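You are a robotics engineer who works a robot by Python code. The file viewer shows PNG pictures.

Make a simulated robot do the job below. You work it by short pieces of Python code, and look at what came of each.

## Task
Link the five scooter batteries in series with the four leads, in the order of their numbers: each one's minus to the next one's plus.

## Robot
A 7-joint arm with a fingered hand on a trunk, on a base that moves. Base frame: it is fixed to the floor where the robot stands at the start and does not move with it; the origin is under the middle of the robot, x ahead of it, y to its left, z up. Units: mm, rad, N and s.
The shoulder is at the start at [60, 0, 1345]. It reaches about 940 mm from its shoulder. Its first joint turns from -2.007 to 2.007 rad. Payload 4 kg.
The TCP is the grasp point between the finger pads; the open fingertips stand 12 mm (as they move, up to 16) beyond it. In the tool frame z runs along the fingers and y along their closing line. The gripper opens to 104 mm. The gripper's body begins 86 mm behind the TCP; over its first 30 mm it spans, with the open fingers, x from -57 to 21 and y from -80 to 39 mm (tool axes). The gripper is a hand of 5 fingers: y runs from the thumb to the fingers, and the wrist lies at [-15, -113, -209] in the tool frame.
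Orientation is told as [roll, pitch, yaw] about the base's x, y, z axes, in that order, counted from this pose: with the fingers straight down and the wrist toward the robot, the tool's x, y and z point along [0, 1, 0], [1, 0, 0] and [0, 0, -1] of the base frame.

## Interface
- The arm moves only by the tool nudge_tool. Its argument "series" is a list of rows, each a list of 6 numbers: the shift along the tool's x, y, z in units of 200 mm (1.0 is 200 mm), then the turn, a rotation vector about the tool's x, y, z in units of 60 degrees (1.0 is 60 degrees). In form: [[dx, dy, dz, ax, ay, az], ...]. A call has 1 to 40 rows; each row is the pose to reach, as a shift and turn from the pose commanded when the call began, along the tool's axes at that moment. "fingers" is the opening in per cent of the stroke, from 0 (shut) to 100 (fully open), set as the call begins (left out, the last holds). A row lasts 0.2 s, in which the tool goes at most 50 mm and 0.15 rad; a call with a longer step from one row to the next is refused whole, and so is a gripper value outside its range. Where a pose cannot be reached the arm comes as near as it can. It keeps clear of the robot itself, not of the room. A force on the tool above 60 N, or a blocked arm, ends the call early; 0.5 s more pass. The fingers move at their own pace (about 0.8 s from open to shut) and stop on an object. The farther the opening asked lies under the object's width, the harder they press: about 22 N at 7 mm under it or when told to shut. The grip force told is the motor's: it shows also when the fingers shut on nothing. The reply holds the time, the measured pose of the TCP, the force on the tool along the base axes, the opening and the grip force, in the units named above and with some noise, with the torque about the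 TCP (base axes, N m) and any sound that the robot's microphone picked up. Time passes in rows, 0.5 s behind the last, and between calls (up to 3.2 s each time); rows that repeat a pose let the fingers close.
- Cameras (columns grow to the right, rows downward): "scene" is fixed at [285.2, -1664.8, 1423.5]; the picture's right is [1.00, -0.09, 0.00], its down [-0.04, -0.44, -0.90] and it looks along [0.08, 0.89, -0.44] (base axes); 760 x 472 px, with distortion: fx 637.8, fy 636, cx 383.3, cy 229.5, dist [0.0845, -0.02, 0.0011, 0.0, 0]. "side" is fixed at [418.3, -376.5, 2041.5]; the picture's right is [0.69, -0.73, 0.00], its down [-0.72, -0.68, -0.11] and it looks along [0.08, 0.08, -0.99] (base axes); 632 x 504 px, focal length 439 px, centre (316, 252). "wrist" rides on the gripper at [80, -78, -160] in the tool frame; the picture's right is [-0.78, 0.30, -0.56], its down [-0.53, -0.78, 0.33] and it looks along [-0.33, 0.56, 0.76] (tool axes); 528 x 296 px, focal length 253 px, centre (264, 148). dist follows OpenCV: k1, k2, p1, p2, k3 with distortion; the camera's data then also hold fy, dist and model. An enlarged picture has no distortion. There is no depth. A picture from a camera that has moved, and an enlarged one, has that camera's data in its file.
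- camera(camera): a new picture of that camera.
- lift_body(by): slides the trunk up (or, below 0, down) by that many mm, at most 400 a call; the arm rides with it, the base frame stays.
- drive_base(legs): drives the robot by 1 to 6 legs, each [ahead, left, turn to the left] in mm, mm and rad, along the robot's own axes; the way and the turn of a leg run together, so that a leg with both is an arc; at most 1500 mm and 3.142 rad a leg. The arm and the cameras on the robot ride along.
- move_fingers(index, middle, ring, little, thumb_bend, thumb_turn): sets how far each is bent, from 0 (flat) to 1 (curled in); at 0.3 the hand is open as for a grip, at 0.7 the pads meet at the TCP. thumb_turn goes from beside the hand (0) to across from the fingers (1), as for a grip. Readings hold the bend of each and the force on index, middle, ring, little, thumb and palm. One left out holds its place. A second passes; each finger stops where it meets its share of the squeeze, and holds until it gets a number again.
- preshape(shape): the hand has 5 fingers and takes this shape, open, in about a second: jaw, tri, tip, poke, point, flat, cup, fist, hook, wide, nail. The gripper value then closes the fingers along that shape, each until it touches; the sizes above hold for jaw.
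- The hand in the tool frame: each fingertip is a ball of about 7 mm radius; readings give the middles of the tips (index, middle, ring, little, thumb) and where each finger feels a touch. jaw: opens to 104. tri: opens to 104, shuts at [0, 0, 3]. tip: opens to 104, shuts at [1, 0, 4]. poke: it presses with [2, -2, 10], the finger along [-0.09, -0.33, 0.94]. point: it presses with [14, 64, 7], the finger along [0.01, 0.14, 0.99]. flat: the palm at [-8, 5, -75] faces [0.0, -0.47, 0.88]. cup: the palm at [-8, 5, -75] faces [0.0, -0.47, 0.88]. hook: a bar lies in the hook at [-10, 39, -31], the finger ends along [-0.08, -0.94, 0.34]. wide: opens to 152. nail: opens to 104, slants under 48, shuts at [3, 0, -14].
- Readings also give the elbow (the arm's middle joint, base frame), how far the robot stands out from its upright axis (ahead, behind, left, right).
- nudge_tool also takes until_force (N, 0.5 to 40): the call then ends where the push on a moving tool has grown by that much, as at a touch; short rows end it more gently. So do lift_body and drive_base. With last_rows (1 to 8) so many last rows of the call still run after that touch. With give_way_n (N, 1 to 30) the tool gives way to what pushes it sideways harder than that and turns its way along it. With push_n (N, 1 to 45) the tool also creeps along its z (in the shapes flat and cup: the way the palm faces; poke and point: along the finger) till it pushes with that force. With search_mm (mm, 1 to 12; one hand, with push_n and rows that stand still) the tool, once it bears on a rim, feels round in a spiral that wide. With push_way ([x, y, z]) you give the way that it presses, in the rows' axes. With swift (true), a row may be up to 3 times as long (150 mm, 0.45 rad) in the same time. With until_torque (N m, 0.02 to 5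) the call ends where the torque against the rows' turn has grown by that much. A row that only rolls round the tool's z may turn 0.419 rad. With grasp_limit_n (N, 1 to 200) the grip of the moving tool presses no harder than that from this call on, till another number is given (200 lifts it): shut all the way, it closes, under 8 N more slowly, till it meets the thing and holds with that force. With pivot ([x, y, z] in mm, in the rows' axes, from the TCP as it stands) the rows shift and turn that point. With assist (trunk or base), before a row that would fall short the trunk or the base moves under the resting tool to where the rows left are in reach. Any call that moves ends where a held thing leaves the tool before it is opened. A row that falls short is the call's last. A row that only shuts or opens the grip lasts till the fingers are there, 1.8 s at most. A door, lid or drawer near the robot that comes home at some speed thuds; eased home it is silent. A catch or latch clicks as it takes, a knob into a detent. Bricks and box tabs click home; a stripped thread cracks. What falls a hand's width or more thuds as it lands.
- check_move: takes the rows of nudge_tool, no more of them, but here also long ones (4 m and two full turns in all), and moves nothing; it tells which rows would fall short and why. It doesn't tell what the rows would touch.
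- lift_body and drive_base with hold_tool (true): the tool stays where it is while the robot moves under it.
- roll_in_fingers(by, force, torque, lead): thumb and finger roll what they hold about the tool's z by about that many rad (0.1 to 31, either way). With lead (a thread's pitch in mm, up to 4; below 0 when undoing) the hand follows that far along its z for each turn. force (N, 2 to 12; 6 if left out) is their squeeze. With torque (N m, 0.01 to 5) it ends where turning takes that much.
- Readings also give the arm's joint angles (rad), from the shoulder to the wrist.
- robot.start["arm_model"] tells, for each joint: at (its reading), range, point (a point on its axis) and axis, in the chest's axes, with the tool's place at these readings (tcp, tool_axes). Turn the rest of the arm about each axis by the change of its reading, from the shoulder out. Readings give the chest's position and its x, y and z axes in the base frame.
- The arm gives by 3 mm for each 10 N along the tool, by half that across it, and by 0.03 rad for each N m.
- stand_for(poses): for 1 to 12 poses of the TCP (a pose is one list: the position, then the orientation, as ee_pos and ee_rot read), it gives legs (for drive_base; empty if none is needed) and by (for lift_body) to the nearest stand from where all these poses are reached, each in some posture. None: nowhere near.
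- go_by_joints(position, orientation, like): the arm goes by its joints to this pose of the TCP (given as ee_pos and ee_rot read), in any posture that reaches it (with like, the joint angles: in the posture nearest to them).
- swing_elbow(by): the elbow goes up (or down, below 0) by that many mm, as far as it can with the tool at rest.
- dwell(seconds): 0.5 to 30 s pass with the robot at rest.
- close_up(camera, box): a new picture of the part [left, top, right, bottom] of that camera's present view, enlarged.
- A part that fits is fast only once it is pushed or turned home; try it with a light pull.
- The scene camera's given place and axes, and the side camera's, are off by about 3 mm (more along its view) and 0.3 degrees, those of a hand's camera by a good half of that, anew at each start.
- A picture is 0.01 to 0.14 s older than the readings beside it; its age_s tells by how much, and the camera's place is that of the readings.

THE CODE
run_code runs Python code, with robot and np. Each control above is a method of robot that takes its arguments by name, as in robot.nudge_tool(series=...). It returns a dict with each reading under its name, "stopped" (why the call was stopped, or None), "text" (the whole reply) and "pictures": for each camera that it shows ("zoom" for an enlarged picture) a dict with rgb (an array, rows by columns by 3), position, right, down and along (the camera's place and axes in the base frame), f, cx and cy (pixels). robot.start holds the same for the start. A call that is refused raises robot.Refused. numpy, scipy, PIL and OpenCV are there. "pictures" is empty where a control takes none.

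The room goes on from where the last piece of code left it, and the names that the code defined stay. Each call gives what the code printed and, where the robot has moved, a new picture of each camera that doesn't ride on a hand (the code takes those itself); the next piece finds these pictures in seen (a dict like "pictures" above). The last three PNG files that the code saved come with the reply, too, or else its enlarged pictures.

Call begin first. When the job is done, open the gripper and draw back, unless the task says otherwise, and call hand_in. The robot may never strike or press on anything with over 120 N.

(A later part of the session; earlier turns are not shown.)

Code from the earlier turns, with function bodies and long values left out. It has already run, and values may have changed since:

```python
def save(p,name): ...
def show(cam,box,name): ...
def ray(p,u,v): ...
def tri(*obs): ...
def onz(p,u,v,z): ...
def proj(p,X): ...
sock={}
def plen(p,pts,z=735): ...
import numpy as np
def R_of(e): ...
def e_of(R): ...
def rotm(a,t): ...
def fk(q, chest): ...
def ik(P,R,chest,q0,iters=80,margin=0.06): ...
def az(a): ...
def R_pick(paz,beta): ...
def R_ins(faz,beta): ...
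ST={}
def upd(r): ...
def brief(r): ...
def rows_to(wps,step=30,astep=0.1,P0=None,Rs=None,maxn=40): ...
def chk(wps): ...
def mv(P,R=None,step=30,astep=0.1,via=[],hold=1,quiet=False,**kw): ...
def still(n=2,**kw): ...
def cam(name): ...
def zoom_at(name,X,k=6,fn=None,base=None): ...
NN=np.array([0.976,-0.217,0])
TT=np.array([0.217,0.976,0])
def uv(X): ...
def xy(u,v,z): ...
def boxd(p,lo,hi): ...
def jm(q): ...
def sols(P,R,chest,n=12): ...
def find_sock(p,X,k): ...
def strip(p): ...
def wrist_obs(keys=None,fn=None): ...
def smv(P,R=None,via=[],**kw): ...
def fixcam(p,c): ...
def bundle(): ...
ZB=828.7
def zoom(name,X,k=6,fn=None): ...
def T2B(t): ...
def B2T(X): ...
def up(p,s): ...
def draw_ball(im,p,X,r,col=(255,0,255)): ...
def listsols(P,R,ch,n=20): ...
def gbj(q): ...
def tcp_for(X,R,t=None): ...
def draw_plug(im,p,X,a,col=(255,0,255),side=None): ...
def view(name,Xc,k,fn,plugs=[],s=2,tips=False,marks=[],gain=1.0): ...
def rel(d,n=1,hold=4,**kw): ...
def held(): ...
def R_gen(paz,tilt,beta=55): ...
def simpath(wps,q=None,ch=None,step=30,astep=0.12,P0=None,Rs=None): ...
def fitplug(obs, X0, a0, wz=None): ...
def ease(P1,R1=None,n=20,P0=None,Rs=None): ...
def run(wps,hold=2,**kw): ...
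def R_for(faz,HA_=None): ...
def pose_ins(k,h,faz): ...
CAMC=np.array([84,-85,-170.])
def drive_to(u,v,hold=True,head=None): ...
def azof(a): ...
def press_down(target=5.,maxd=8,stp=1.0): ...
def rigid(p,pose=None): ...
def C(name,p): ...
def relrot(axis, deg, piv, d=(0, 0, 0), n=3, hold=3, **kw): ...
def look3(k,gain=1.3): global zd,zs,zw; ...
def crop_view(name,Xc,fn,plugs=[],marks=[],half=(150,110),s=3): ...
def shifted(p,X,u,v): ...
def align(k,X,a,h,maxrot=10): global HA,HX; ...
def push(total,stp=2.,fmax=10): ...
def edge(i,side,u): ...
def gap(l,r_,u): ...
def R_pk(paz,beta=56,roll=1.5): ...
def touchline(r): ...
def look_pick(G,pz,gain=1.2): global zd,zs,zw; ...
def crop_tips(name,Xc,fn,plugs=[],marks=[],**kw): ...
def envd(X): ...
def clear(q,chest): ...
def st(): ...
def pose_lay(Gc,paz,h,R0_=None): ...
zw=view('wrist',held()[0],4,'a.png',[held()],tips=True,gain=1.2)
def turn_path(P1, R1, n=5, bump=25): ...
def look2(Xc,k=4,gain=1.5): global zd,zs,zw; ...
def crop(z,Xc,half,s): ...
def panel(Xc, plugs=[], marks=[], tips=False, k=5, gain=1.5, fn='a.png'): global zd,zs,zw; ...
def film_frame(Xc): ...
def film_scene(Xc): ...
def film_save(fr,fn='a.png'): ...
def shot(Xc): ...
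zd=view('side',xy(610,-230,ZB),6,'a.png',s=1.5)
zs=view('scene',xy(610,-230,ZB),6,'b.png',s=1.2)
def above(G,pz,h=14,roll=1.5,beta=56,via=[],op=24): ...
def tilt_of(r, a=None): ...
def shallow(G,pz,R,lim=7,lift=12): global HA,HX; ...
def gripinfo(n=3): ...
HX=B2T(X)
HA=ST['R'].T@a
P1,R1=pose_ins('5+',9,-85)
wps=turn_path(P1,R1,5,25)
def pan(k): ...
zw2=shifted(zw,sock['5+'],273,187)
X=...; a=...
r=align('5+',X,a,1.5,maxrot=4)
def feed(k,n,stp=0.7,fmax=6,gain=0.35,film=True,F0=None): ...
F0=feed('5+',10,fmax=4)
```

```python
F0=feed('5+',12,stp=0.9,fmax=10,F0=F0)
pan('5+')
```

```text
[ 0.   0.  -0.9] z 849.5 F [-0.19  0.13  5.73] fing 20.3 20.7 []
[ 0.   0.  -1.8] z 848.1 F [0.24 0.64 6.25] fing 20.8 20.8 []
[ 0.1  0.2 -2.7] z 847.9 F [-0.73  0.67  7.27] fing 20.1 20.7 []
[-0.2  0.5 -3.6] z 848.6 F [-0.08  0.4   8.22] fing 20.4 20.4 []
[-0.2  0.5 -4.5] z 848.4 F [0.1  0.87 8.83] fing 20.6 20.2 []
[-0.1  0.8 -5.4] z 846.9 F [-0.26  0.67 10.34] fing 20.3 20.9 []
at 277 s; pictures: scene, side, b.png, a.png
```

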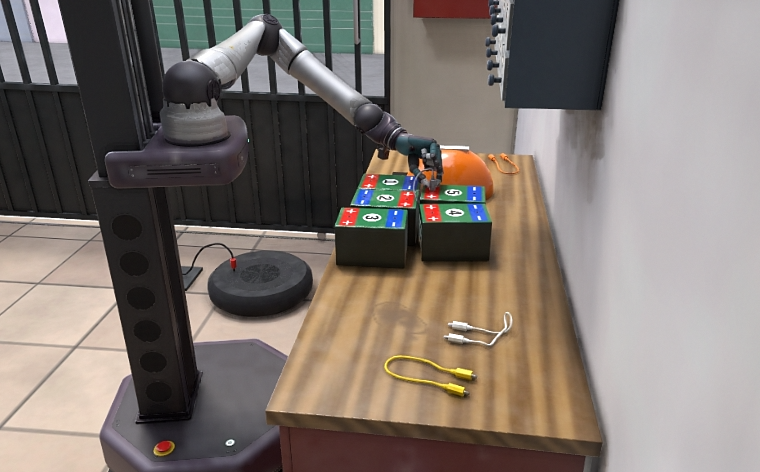

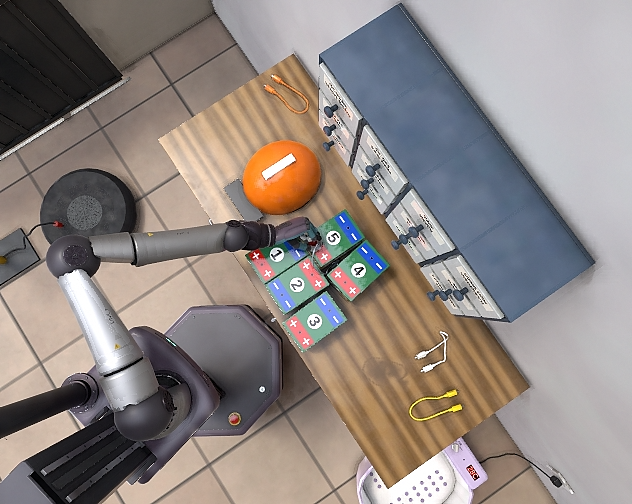

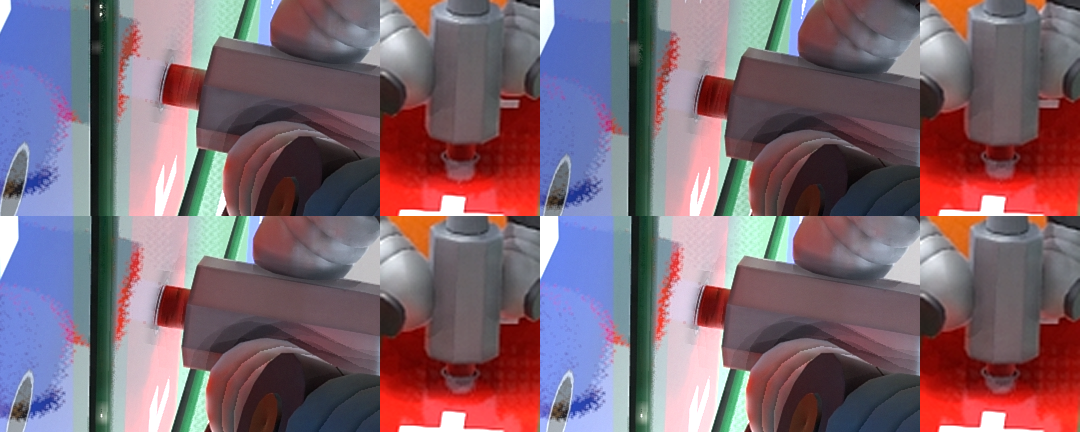

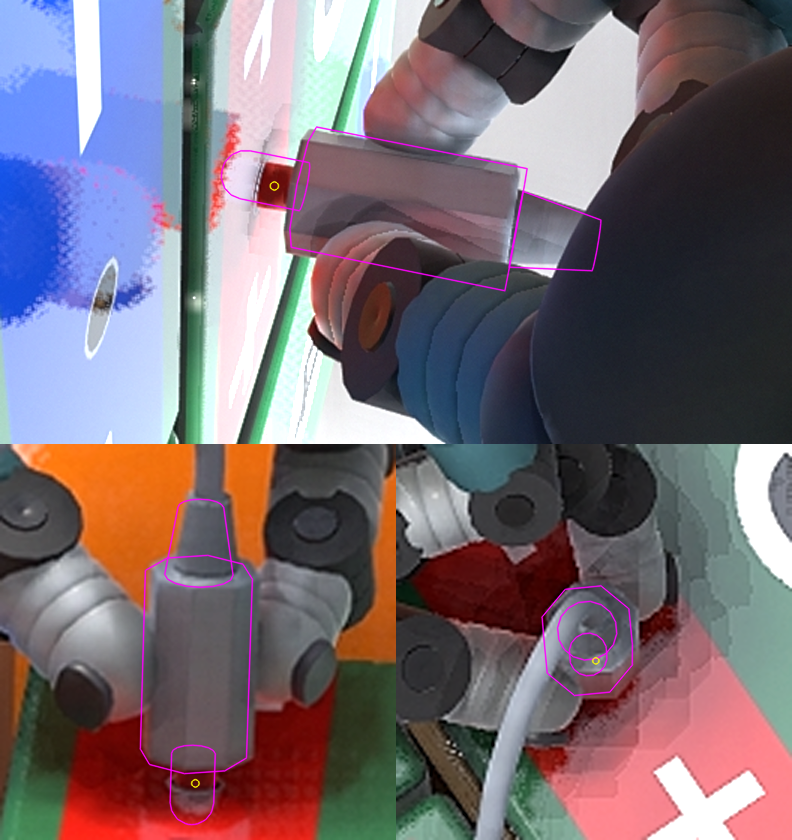

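```python
F0=feed('5+',10,stp=1.0,fmax=19,F0=F0)
pan('5+')
```

```text
[ 0.  0. -1.] z 846.5 F [ 0.03  0.69 11.58] fing 20.6 20.6 []
[ 0.   0.2 -2. ] z 846.6 F [ 0.68  0.82 12.69] fing 20.9 20.3 []
[ 0.2  0.5 -3. ] z 845.7 F [-0.22  0.87 12.24] fing 20.0 20.8 ['heard: snap']
[ 0.2  0.8 -4. ] z 842.9 F [-0.86  0.4   9.94] fing 20.0 21.0 []
[-0.1  1.  -5. ] z 842.7 F [ 0.19 -0.33 11.2 ] fing 20.3 19.7 []
[-0.1  1.  -6. ] z 841.4 F [-0.32 -0.69 13.39] fing 19.9 20.4 []
[-0.2  0.7 -7. ] z 841.0 F [ 0.95 -0.01 15.51] fing 20.7 19.9 []
[ 0.1  0.7 -8. ] z 842.5 F [-0.53 -0.27 16.12] fing 19.8 20.5 []
[-0.1  0.6 -9. ] z 842.1 F [ 0.8  -0.6  17.37] fing 20.2 19.3 []
[  0.2   0.4 -10. ] z 839.2 F [-1.23  2.58 14.45] fing 18.9 20.9 []
at 288 s; pictures: scene, side, b.png, a.png
```

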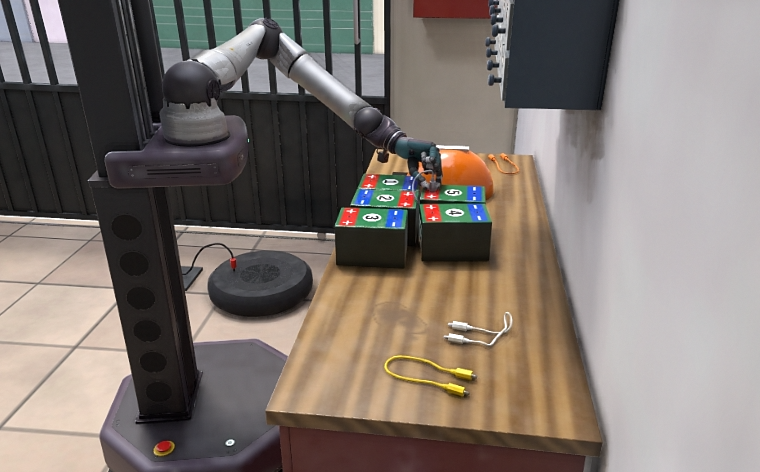

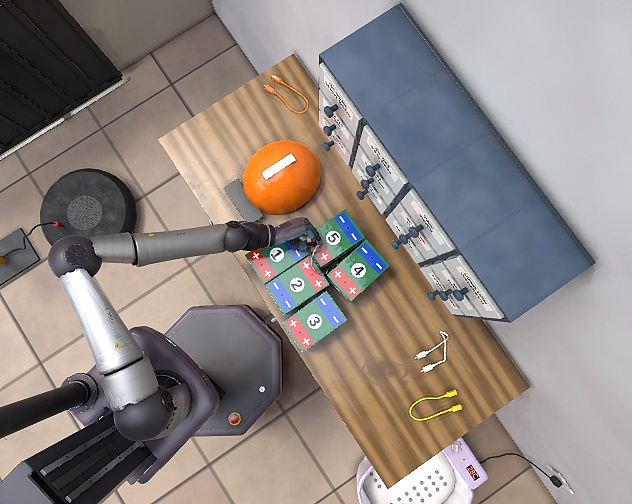

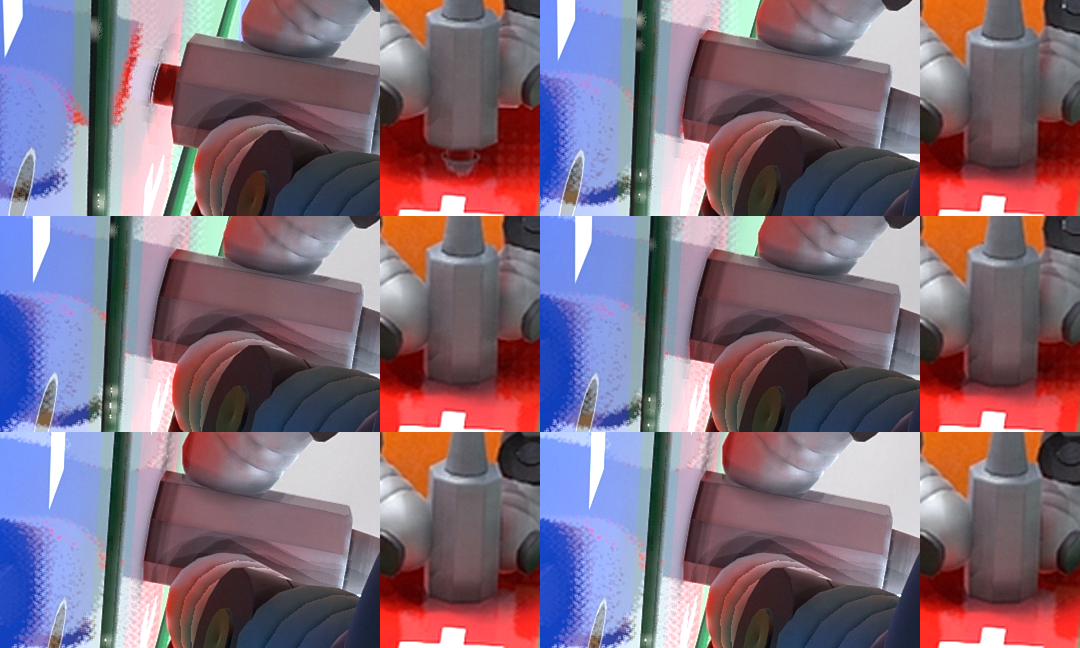

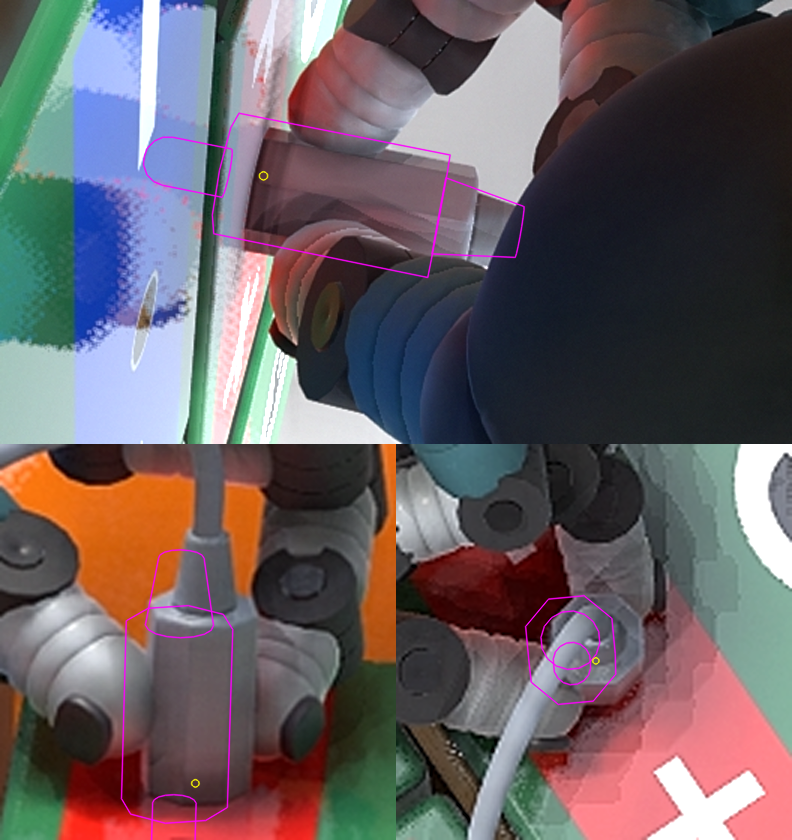

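```python
def pull_test(F0,first=4.,target=-2.0):
    r=rel([0,0,first],n=2,hold=3)
    for i in range(10):
        F=np.array(r['mean force'])-F0;print('pull',F,[l for l in r['text'].split('\n') if 'heard' in l])
        if F[2]<target:break
        r=rel([0,0,0.8 if F[2]<3 else 1.5],n=1,hold=3)
    r=rel([0,0,-0.8],n=1,hold=1)
def let_go(op=24,back=25,upz=45):
    r=still(4,fingers=op)
    h=-ST['R'][:,2].copy();h[2]=0;h/=np.linalg.norm(h)
    r=rel(h*back+[0,0,8],n=4,hold=0);r=rel(h*15+[0,0,upz],n=4,hold=1);brief(r)
pull_test(F0)
let_go()
r=smv(xy(480,-90,940),R_ins(-85,35),hold=2);st()
zd=view('side',xy(600,-210,ZB),6,'a.png',s=1.2)
zs=view('scene',xy(600,-210,ZB+10),6,'b.png',s=1.2)
```

```text
pull [-1.65  2.11  7.93] []
pull [-1.16  2.56  6.17] []
pull [-2.12  2.61  4.3 ] []
pull [-1.31  2.05  0.42] []
pull [-1.59  2.15 -0.2 ] []
pull [-1.03  1.91 -2.81] []
pos [522.3, -233.1, 895.7] rot [-0.991, -0.103, 0.071] F [-0.4, -0.2, 0.3] gap 26.5 ff 0.1 stop None
pos [447.7, -191.8, 940.4] rot [-0.61, 0.0, 0.087] F [-0.5, 0.11, 0.12] gap 26.5 ff 0.0 stop None
q [-1.24  0.67 -0.93  2.02 -0.77  0.33  0.95] chest [ -60.2 -270.5 1083.4    0. ] clear 176
at 301 s; pictures: scene, side, a.png, b.png
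```

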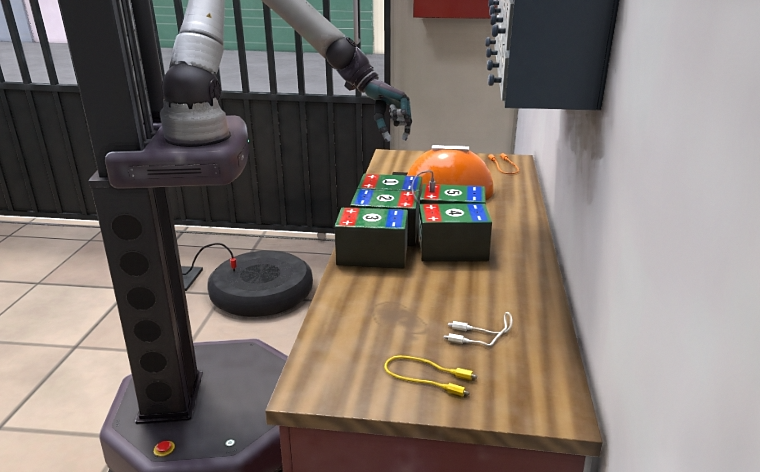

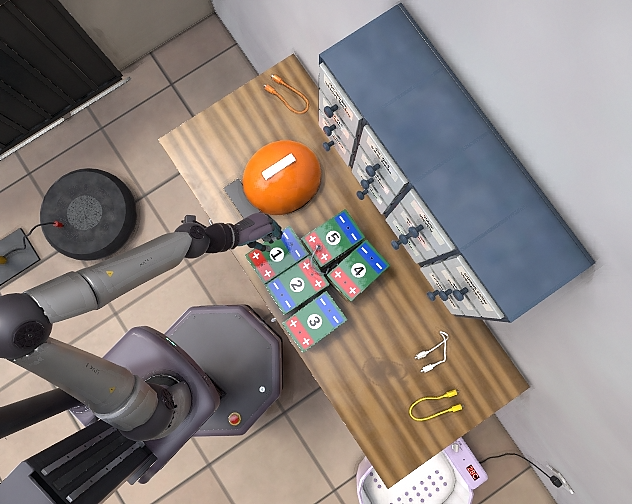

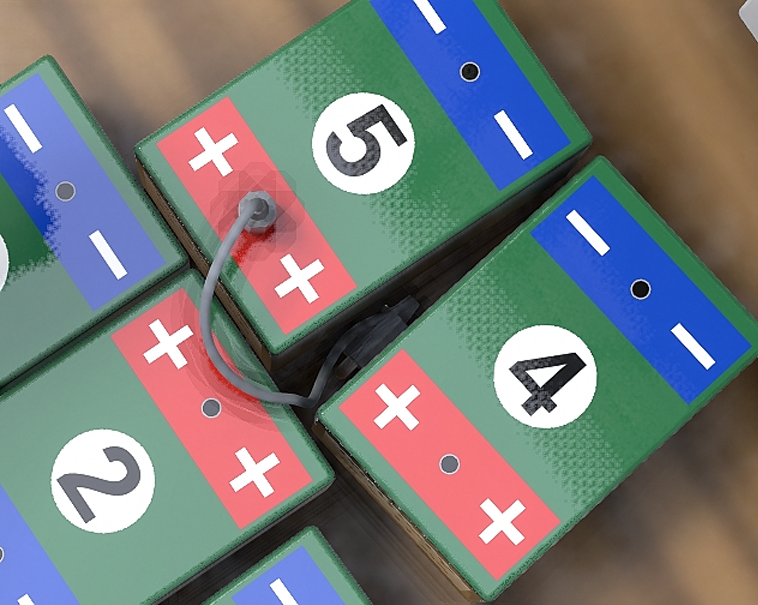

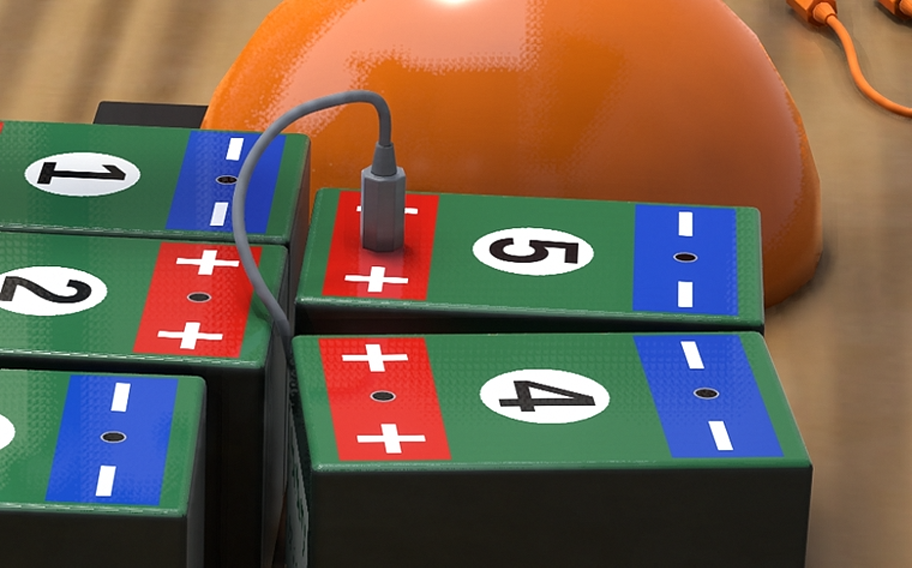

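```python
def dens(pts,n=12):
    pts=np.array(pts,float);return np.vstack([pts[i]+(pts[i+1]-pts[i])*t for i in range(len(pts)-1) for t in np.linspace(0,1,n,endpoint=False)]+[pts[-1]])
def trace(pa,A,pb,B):
    Bd=dens(B);out=[]
    for a in A:
        best=min((tri((pa,*a),(pb,*b)) for b in Bd),key=lambda t:t[1][0]);out.append(best[0]);print(a,uv(best[0]).round(0),best[1][0])
    return np.array(out)
cab=trace(zd,[(246,225),(228,250),(213,285),(207,325),(213,360),(235,387),(275,399),(305,403)],zs,[(385,140),(382,108),(362,95),(330,98),(295,112),(265,137),(246,172),(238,212),(245,255),(264,295),(287,328)])
```

```text
(246, 225) [ 565. -163.  883.] 0.2
(228, 250) [ 555. -167.  882.] 0.1
(213, 285) [ 543. -175.  878.] 0.1
(207, 325) [ 533. -185.  868.] 0.1
(213, 360) [ 529. -196.  853.] 0.6
(235, 387) [ 530. -209.  859.] 0.6
(275, 399) [ 540. -220.  835.] 0.0
(305, 403) [ 546. -230.  899.] 0.0
at 301 s; pictures: none, as the robot has not moved
```

```python
Kp=xy(544,-176,877);Rk=R_pick(26,89.9)
r=smv(tcp_for(Kp+[0,0,45],Rk),Rk,step=20,astep=0.1,hold=0,fingers=34)
r=smv(tcp_for(Kp+[0,0,-12],Rk),Rk,step=10,hold=2);st()
panel(Kp,marks=[Kp],tips=True,k=3,gain=1.2,fn='a.png')
```

```text
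pos [493.2, -289.8, 925.0] rot [-0.001, -0.001, -1.114] F [-0.2, -0.1, -0.2] gap 34.8 ff 0.0 stop None
pos [492.6, -291.0, 868.9] rot [0.004, 0.001, -1.121] F [0.06, 0.43, -0.03] gap 34.8 ff 0.1 stop None
q [-0.76  0.86 -0.79  1.8  -0.13  0.5   1.46] chest [ -60.1 -270.9 1083.4    0. ] clear 118
at 306 s; pictures: scene, side, a.png
```

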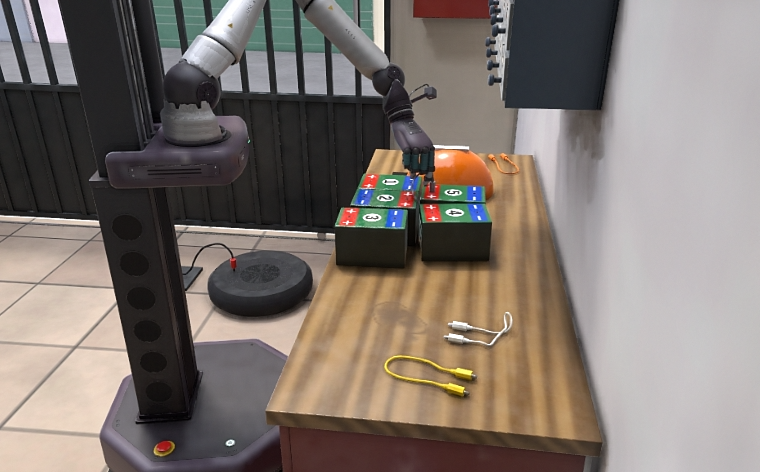

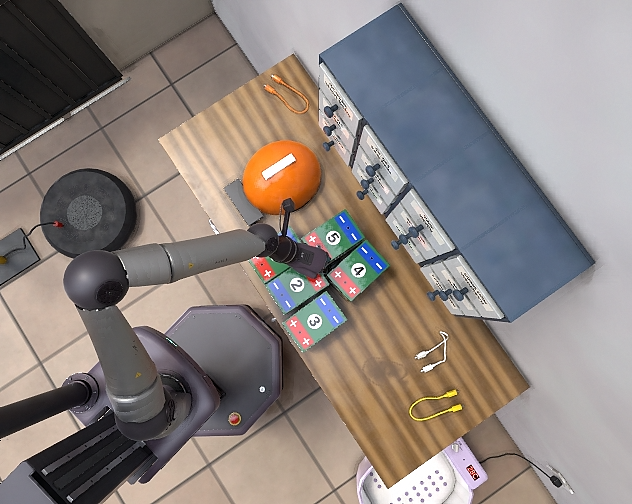

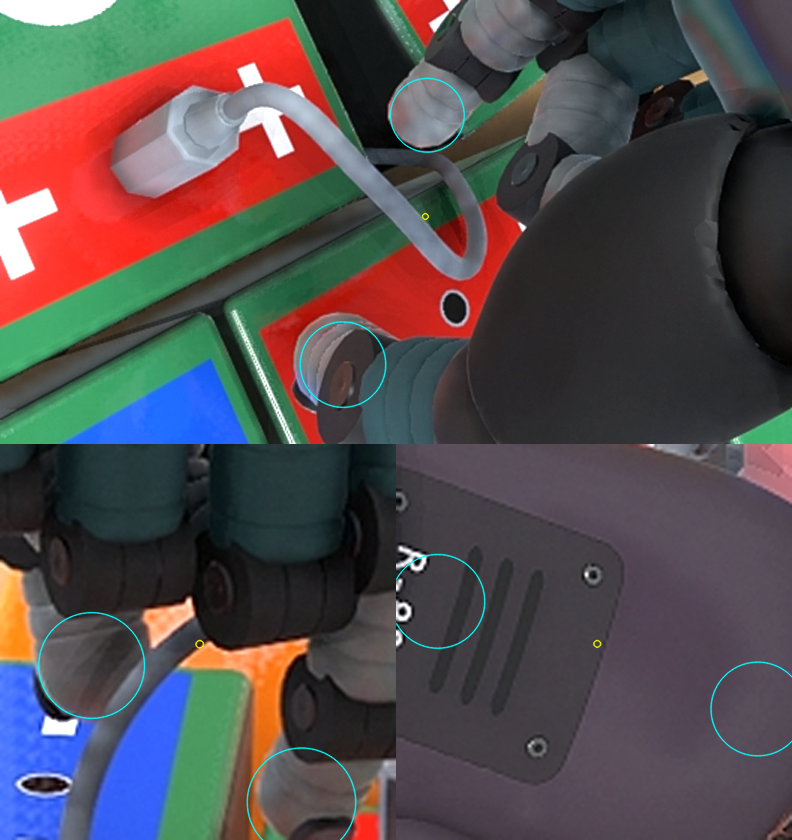

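```python
r=rel([0,0,-2],n=1,hold=0)
r=still(7,fingers=1.5,grasp_limit_n=3);brief(r)
F0=np.array(still(4)['mean force'])
tgt=xy(563,-205,1000)
for i in range(7):
    d=(tgt-ST['P'])/(7-i);r=rel(d,n=3,hold=3);F=np.array(r.get('mean force',r['contact_force']))-F0
    print(r['ee_pos'],F,r['finger forces'],r['finger_gap'],r['stopped'])
    if np.linalg.norm(F)>3:break
st()
zs=view('scene',xy(570,-200,910),3.5,'b.png',s=1.2)
```

```text
pos [493.1, -290.6, 868.4] rot [0.004, 0.001, -1.121] F [0.03, 0.01, 0.01] gap 0.2 ff 3.4 stop None
[494.7, -296.5, 885.6] [ 0.36  0.42 -0.69] [0.1, 0.0, 0.1, 0.0, 0.1, 0.0] 0.2 None
[497.9, -299.8, 903.8] [ 2.68  2.13 -5.15] [0.0, 0.1, 0.0, 0.0, 0.0, 0.0] 0.2 None
q [-0.76  0.78 -0.81  1.79 -0.15  0.56  1.41] chest [ -58.5 -271.5 1082.9    0. ] clear 110
at 313 s; pictures: scene, side, b.png
```

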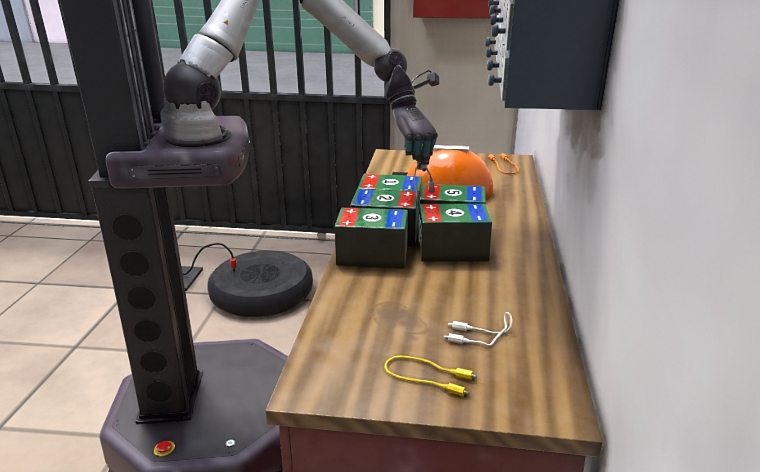

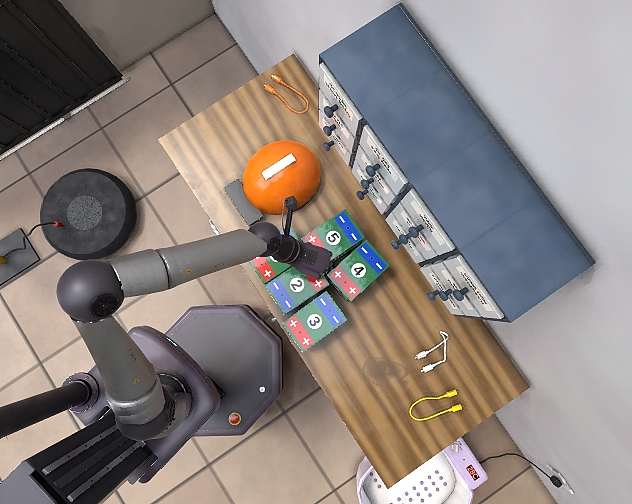

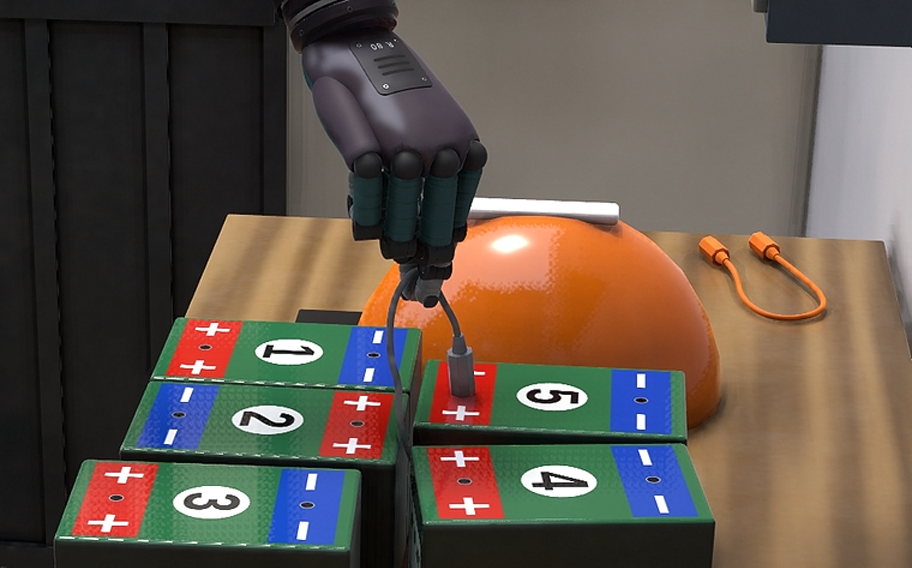

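```python
r=rel(-NN*8+[0,0,-14],n=4,hold=3);print(np.array(r['mean force'])-F0)
r=still(4,fingers=34)
r=rel([0,0,50],n=4,hold=0)
r=smv(xy(470,-90,960),R_ins(-75,20),hold=2)
zd=crop_view('side',xy(560,-195,850),'a.png',half=(130,120),s=3)
zs=crop_view('scene',xy(560,-195,850),'b.png',half=(130,120),s=3)
```

```text
[-0.09  0.2  -0.2 ]
pos [439.2, -190.4, 960.3] rot [-0.347, -0.001, 0.267] F [0.32, 0.05, 0.09] gap 35.8 ff 0.1 stop None
at 321 s; pictures: scene, side, a.png, b.png
```

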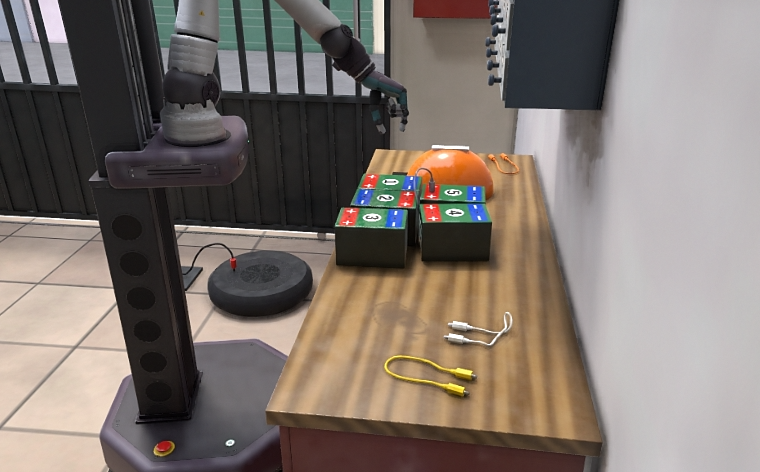

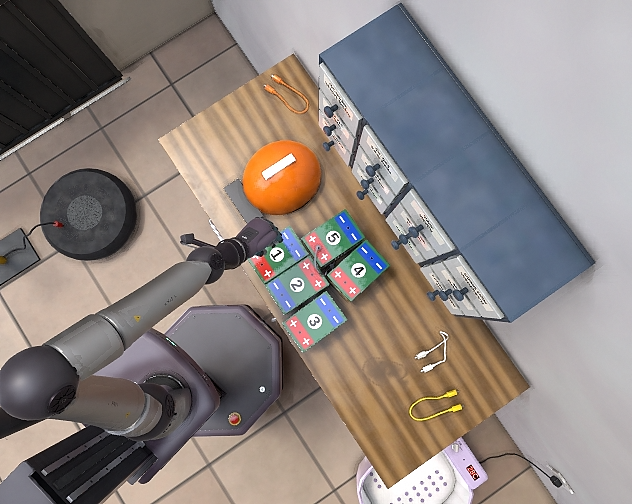

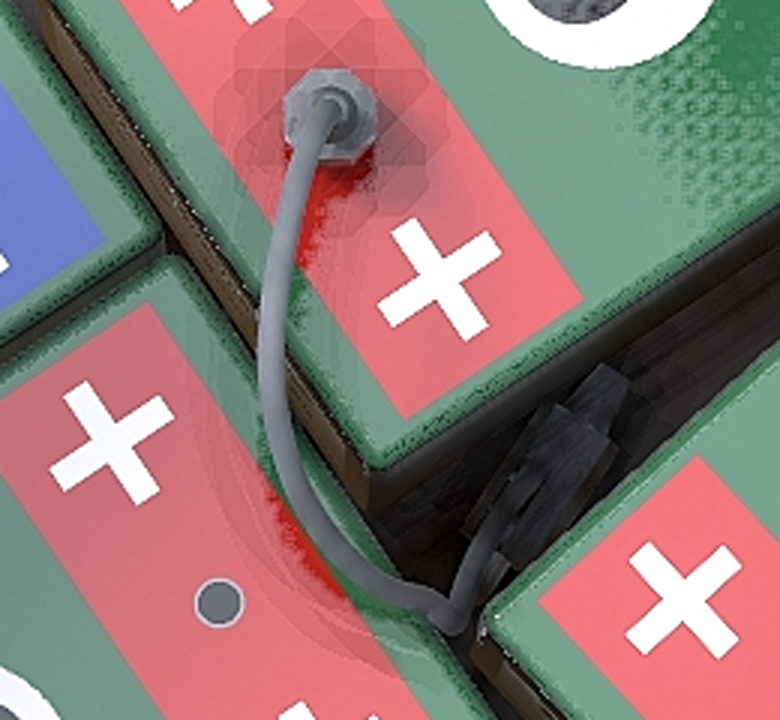

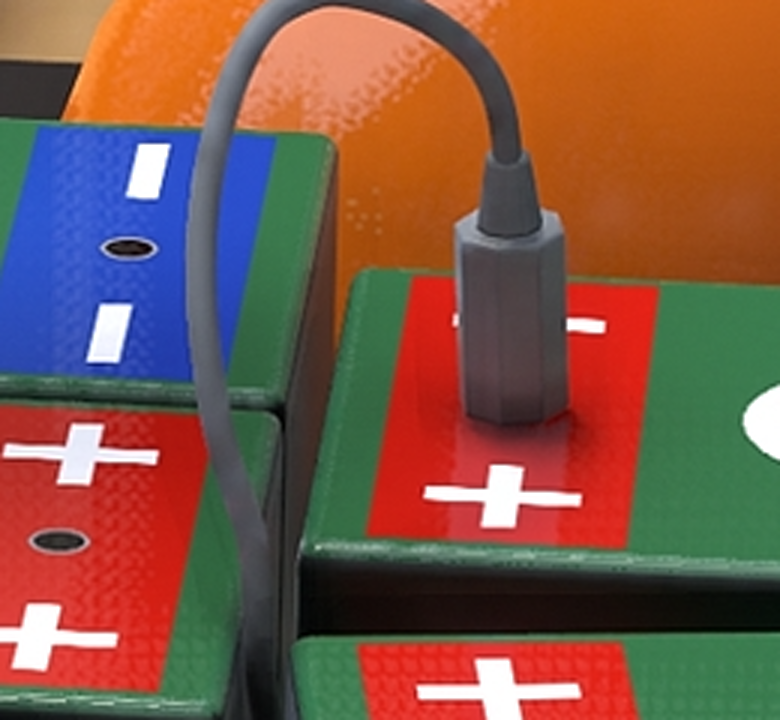

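```python
cab=trace(zd,[(280,260),(270,360),(283,450),(310,520),(345,565),(385,592),(425,605),(452,620)],zs,[(330,-8),(290,8),(250,50),(218,120),(203,220),(202,310),(212,400),(232,480),(253,550),(258,620),(262,700)])
```

```text
(280, 260) [ 551. -176.  893.] 1.3
(270, 360) [ 543. -187.  892.] 0.0
(283, 450) [ 539. -195.  833.] 0.0
(310, 520) [ 536. -208.  866.] 0.3
(345, 565) [ 536. -217.  868.] 0.4
(385, 592) [ 538. -224.  885.] 0.0
(425, 605) [ 541. -230.  900.] 0.0
(452, 620) [ 543. -234.  906.] 0.0
at 321 s; pictures: none, as the robot has not moved
```

```python
zd0,zs0=zd,zs
for a in [(310,520),(345,565),(385,592),(425,605)]:
    print(a,[(z,np.round(proj(zs0,onz(zd0,*a,z))).tolist()) for z in (825,835,845,855,865)])
Kp=xy(540,-221,842);Rk=R_pk(85,62,0)
r=smv(tcp_for(Kp-TT*28+[0,0,14],Rk),Rk,via=[(xy(480,-200,950),R_gen(95,20,62)),(tcp_for(Kp-TT*40+[0,0,70],Rk),Rk)],step=20,astep=0.1,hold=2,fingers=26);st()
panel(Kp,marks=[Kp],tips=True,k=3,gain=1.2,fn='a.png')
```

```text
(310, 520) [(825, [205.0, 565.0]), (835, [203.0, 496.0]), (845, [201.0, 426.0]), (855, [199.0, 356.0]), (865, [197.0, 285.0])]
(345, 565) [(825, [204.0, 593.0]), (835, [202.0, 523.0]), (845, [200.0, 452.0]), (855, [198.0, 382.0]), (865, [196.0, 310.0])]
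(385, 592) [(825, [221.0, 615.0]), (835, [219.0, 545.0]), (845, [217.0, 474.0]), (855, [214.0, 403.0]), (865, [212.0, 331.0])]
(425, 605) [(825, [248.0, 633.0]), (835, [246.0, 562.0]), (845, [244.0, 491.0]), (855, [242.0, 420.0]), (865, [240.0, 348.0])]
pos [471.6, -362.7, 859.5] rot [0.488, 0.001, -0.094] F [0.07, -0.21, -0.54] gap 25.9 ff 0.1 stop None
q [ 1.2   1.    0.91  1.92 -0.01  0.1  -0.46] chest [ -59.7 -273.1 1083.8    0. ] clear 88
at 325 s; pictures: scene, side, a.png
```

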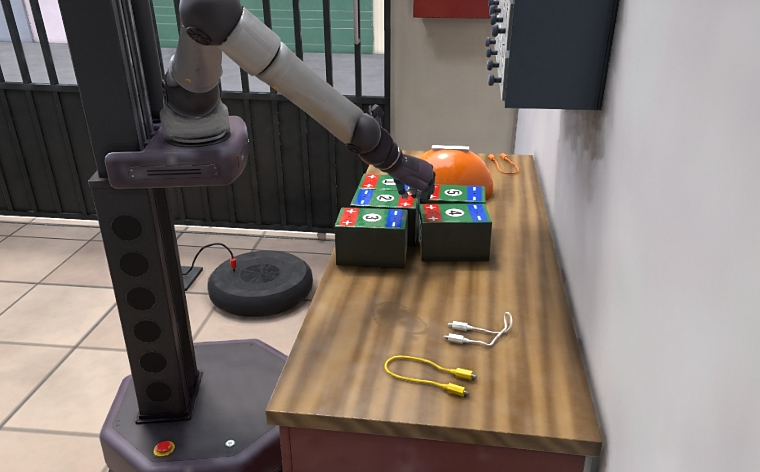

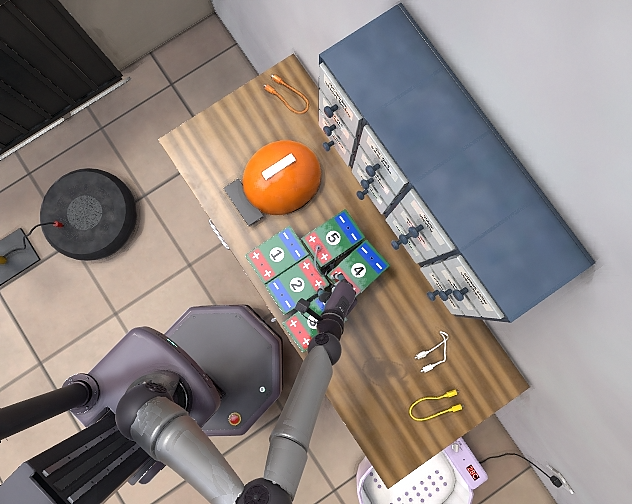

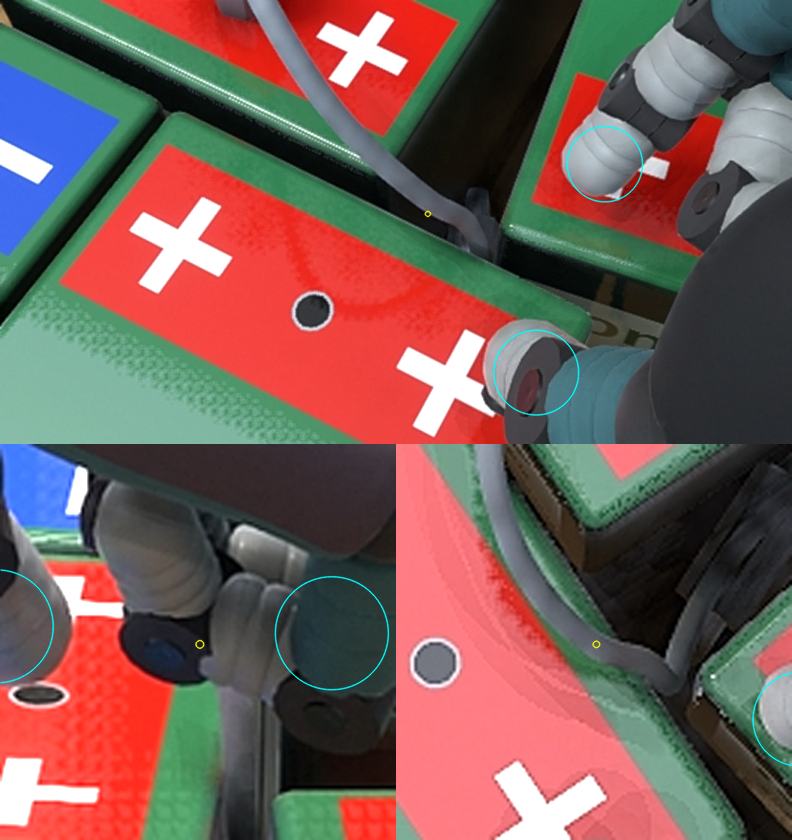

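```python
Kp=xy(542.5,-222,841.5)
r=smv(tcp_for(Kp,Rk),Rk,via=[(tcp_for(Kp-TT*8+[0,0,6],Rk),Rk)],step=8,hold=2)
r=still(8,fingers=0,grasp_limit_n=5);brief(r);print(r['finger forces'])
panel(Kp,marks=[Kp],tips=True,k=3,gain=1.2,fn='a.png')
```

```text
pos [481.9, -337.1, 844.0] rot [0.49, 0.001, -0.084] F [0.01, -0.58, 0.15] gap 25.9 ff 0.0 stop None
pos [482.0, -336.7, 844.4] rot [0.49, 0.001, -0.084] F [0.14, -0.09, 0.1] gap 0.0 ff 4.5 stop None
[0.0, 0.0, 0.0, 0.0, 0.0, 0.1]
at 330 s; pictures: scene, side, a.png
```

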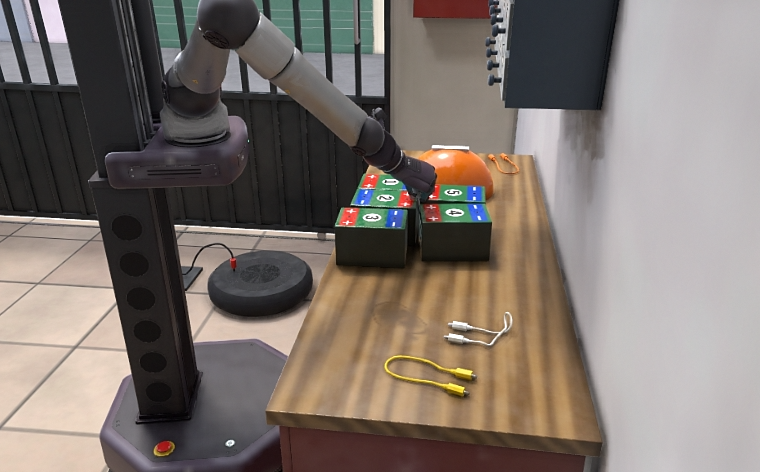

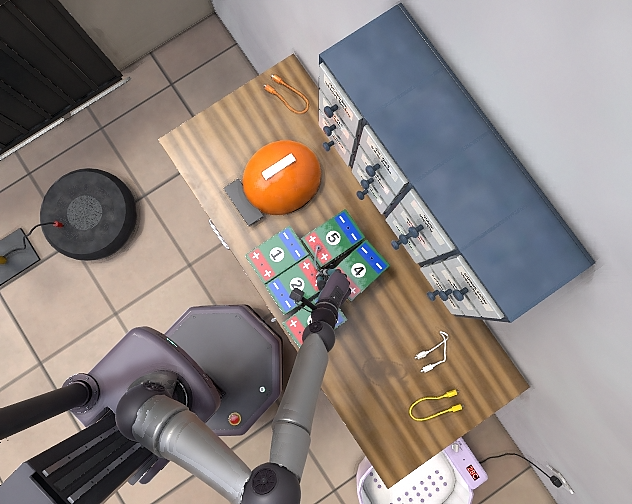

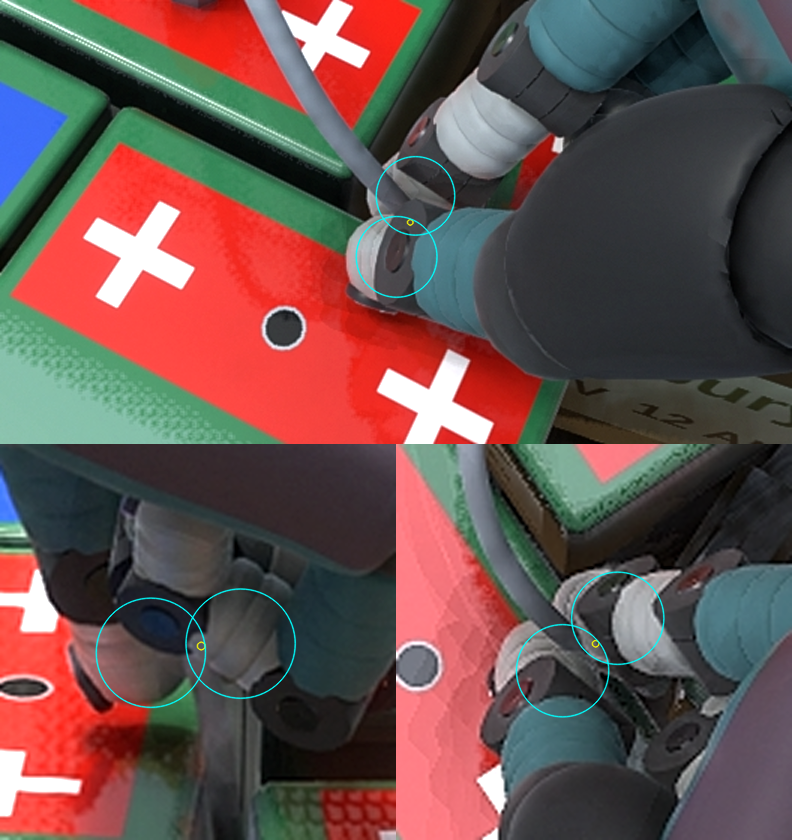

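```python
F0=np.array(still(3)['mean force'])
for T in [xy(556,-220,875),xy(562,-219,910),xy(565,-217,940),xy(568,-210,960),xy(570,-200,975),xy(571,-193,985),xy(572,-187,995)]:
    r=rel(T-ST['P'],n=3,hold=3);F=np.array(r.get('mean force',r['contact_force']))-F0
    print(uv(ST['P']).round(),F,r['stopped'])
    if np.linalg.norm(F)>1.5:break
st()
zs=view('scene',xy(570,-200,900),3.5,'b.png',s=1.2)
```

```text
[ 555. -220.  874.] [-0.48 -0.15  0.44] None
[ 562. -218.  909.] [-0.55 -0.37  0.42] None
[ 566. -216.  940.] [-0.32  0.29  0.24] None
[ 568. -211.  961.] [ 0.03  0.55 -0.81] None
[ 569. -199.  973.] [ 0.53  2.13 -6.65] None
q [ 1.08  0.7   0.95  1.85  0.12  0.28 -0.27] chest [ -58.6 -273.2 1083.4    0. ] clear 114
at 337 s; pictures: scene, side, b.png
```

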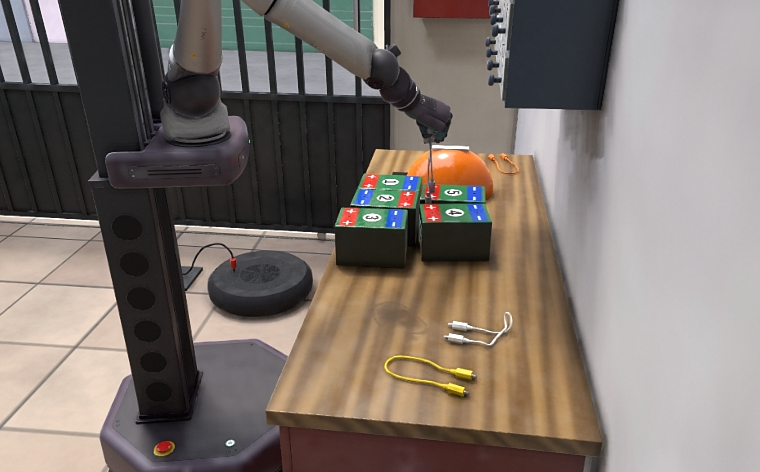

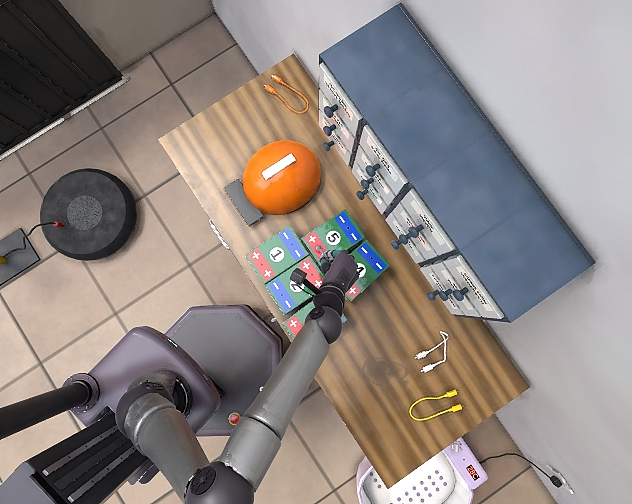

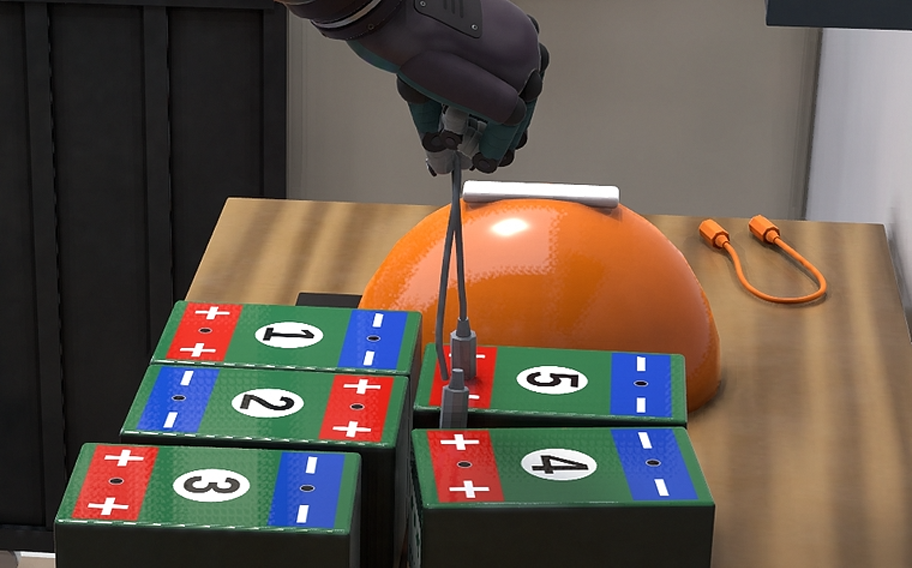

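```python
r=rel(TT*14+[0,0,-2],n=3,hold=3);print(uv(ST['P']).round(),np.array(r['mean force'])-F0)
zs=crop_view('scene',xy(570,-205,845),'b.png',half=(110,100),s=3)
zw=view('wrist',xy(570,-205,845),3,'a.png',s=1.5,gain=1.3)
```

```text
[ 569. -187.  973.] [-0.24  0.25 -0.97]
at 342 s; pictures: scene, side, b.png, a.png
```

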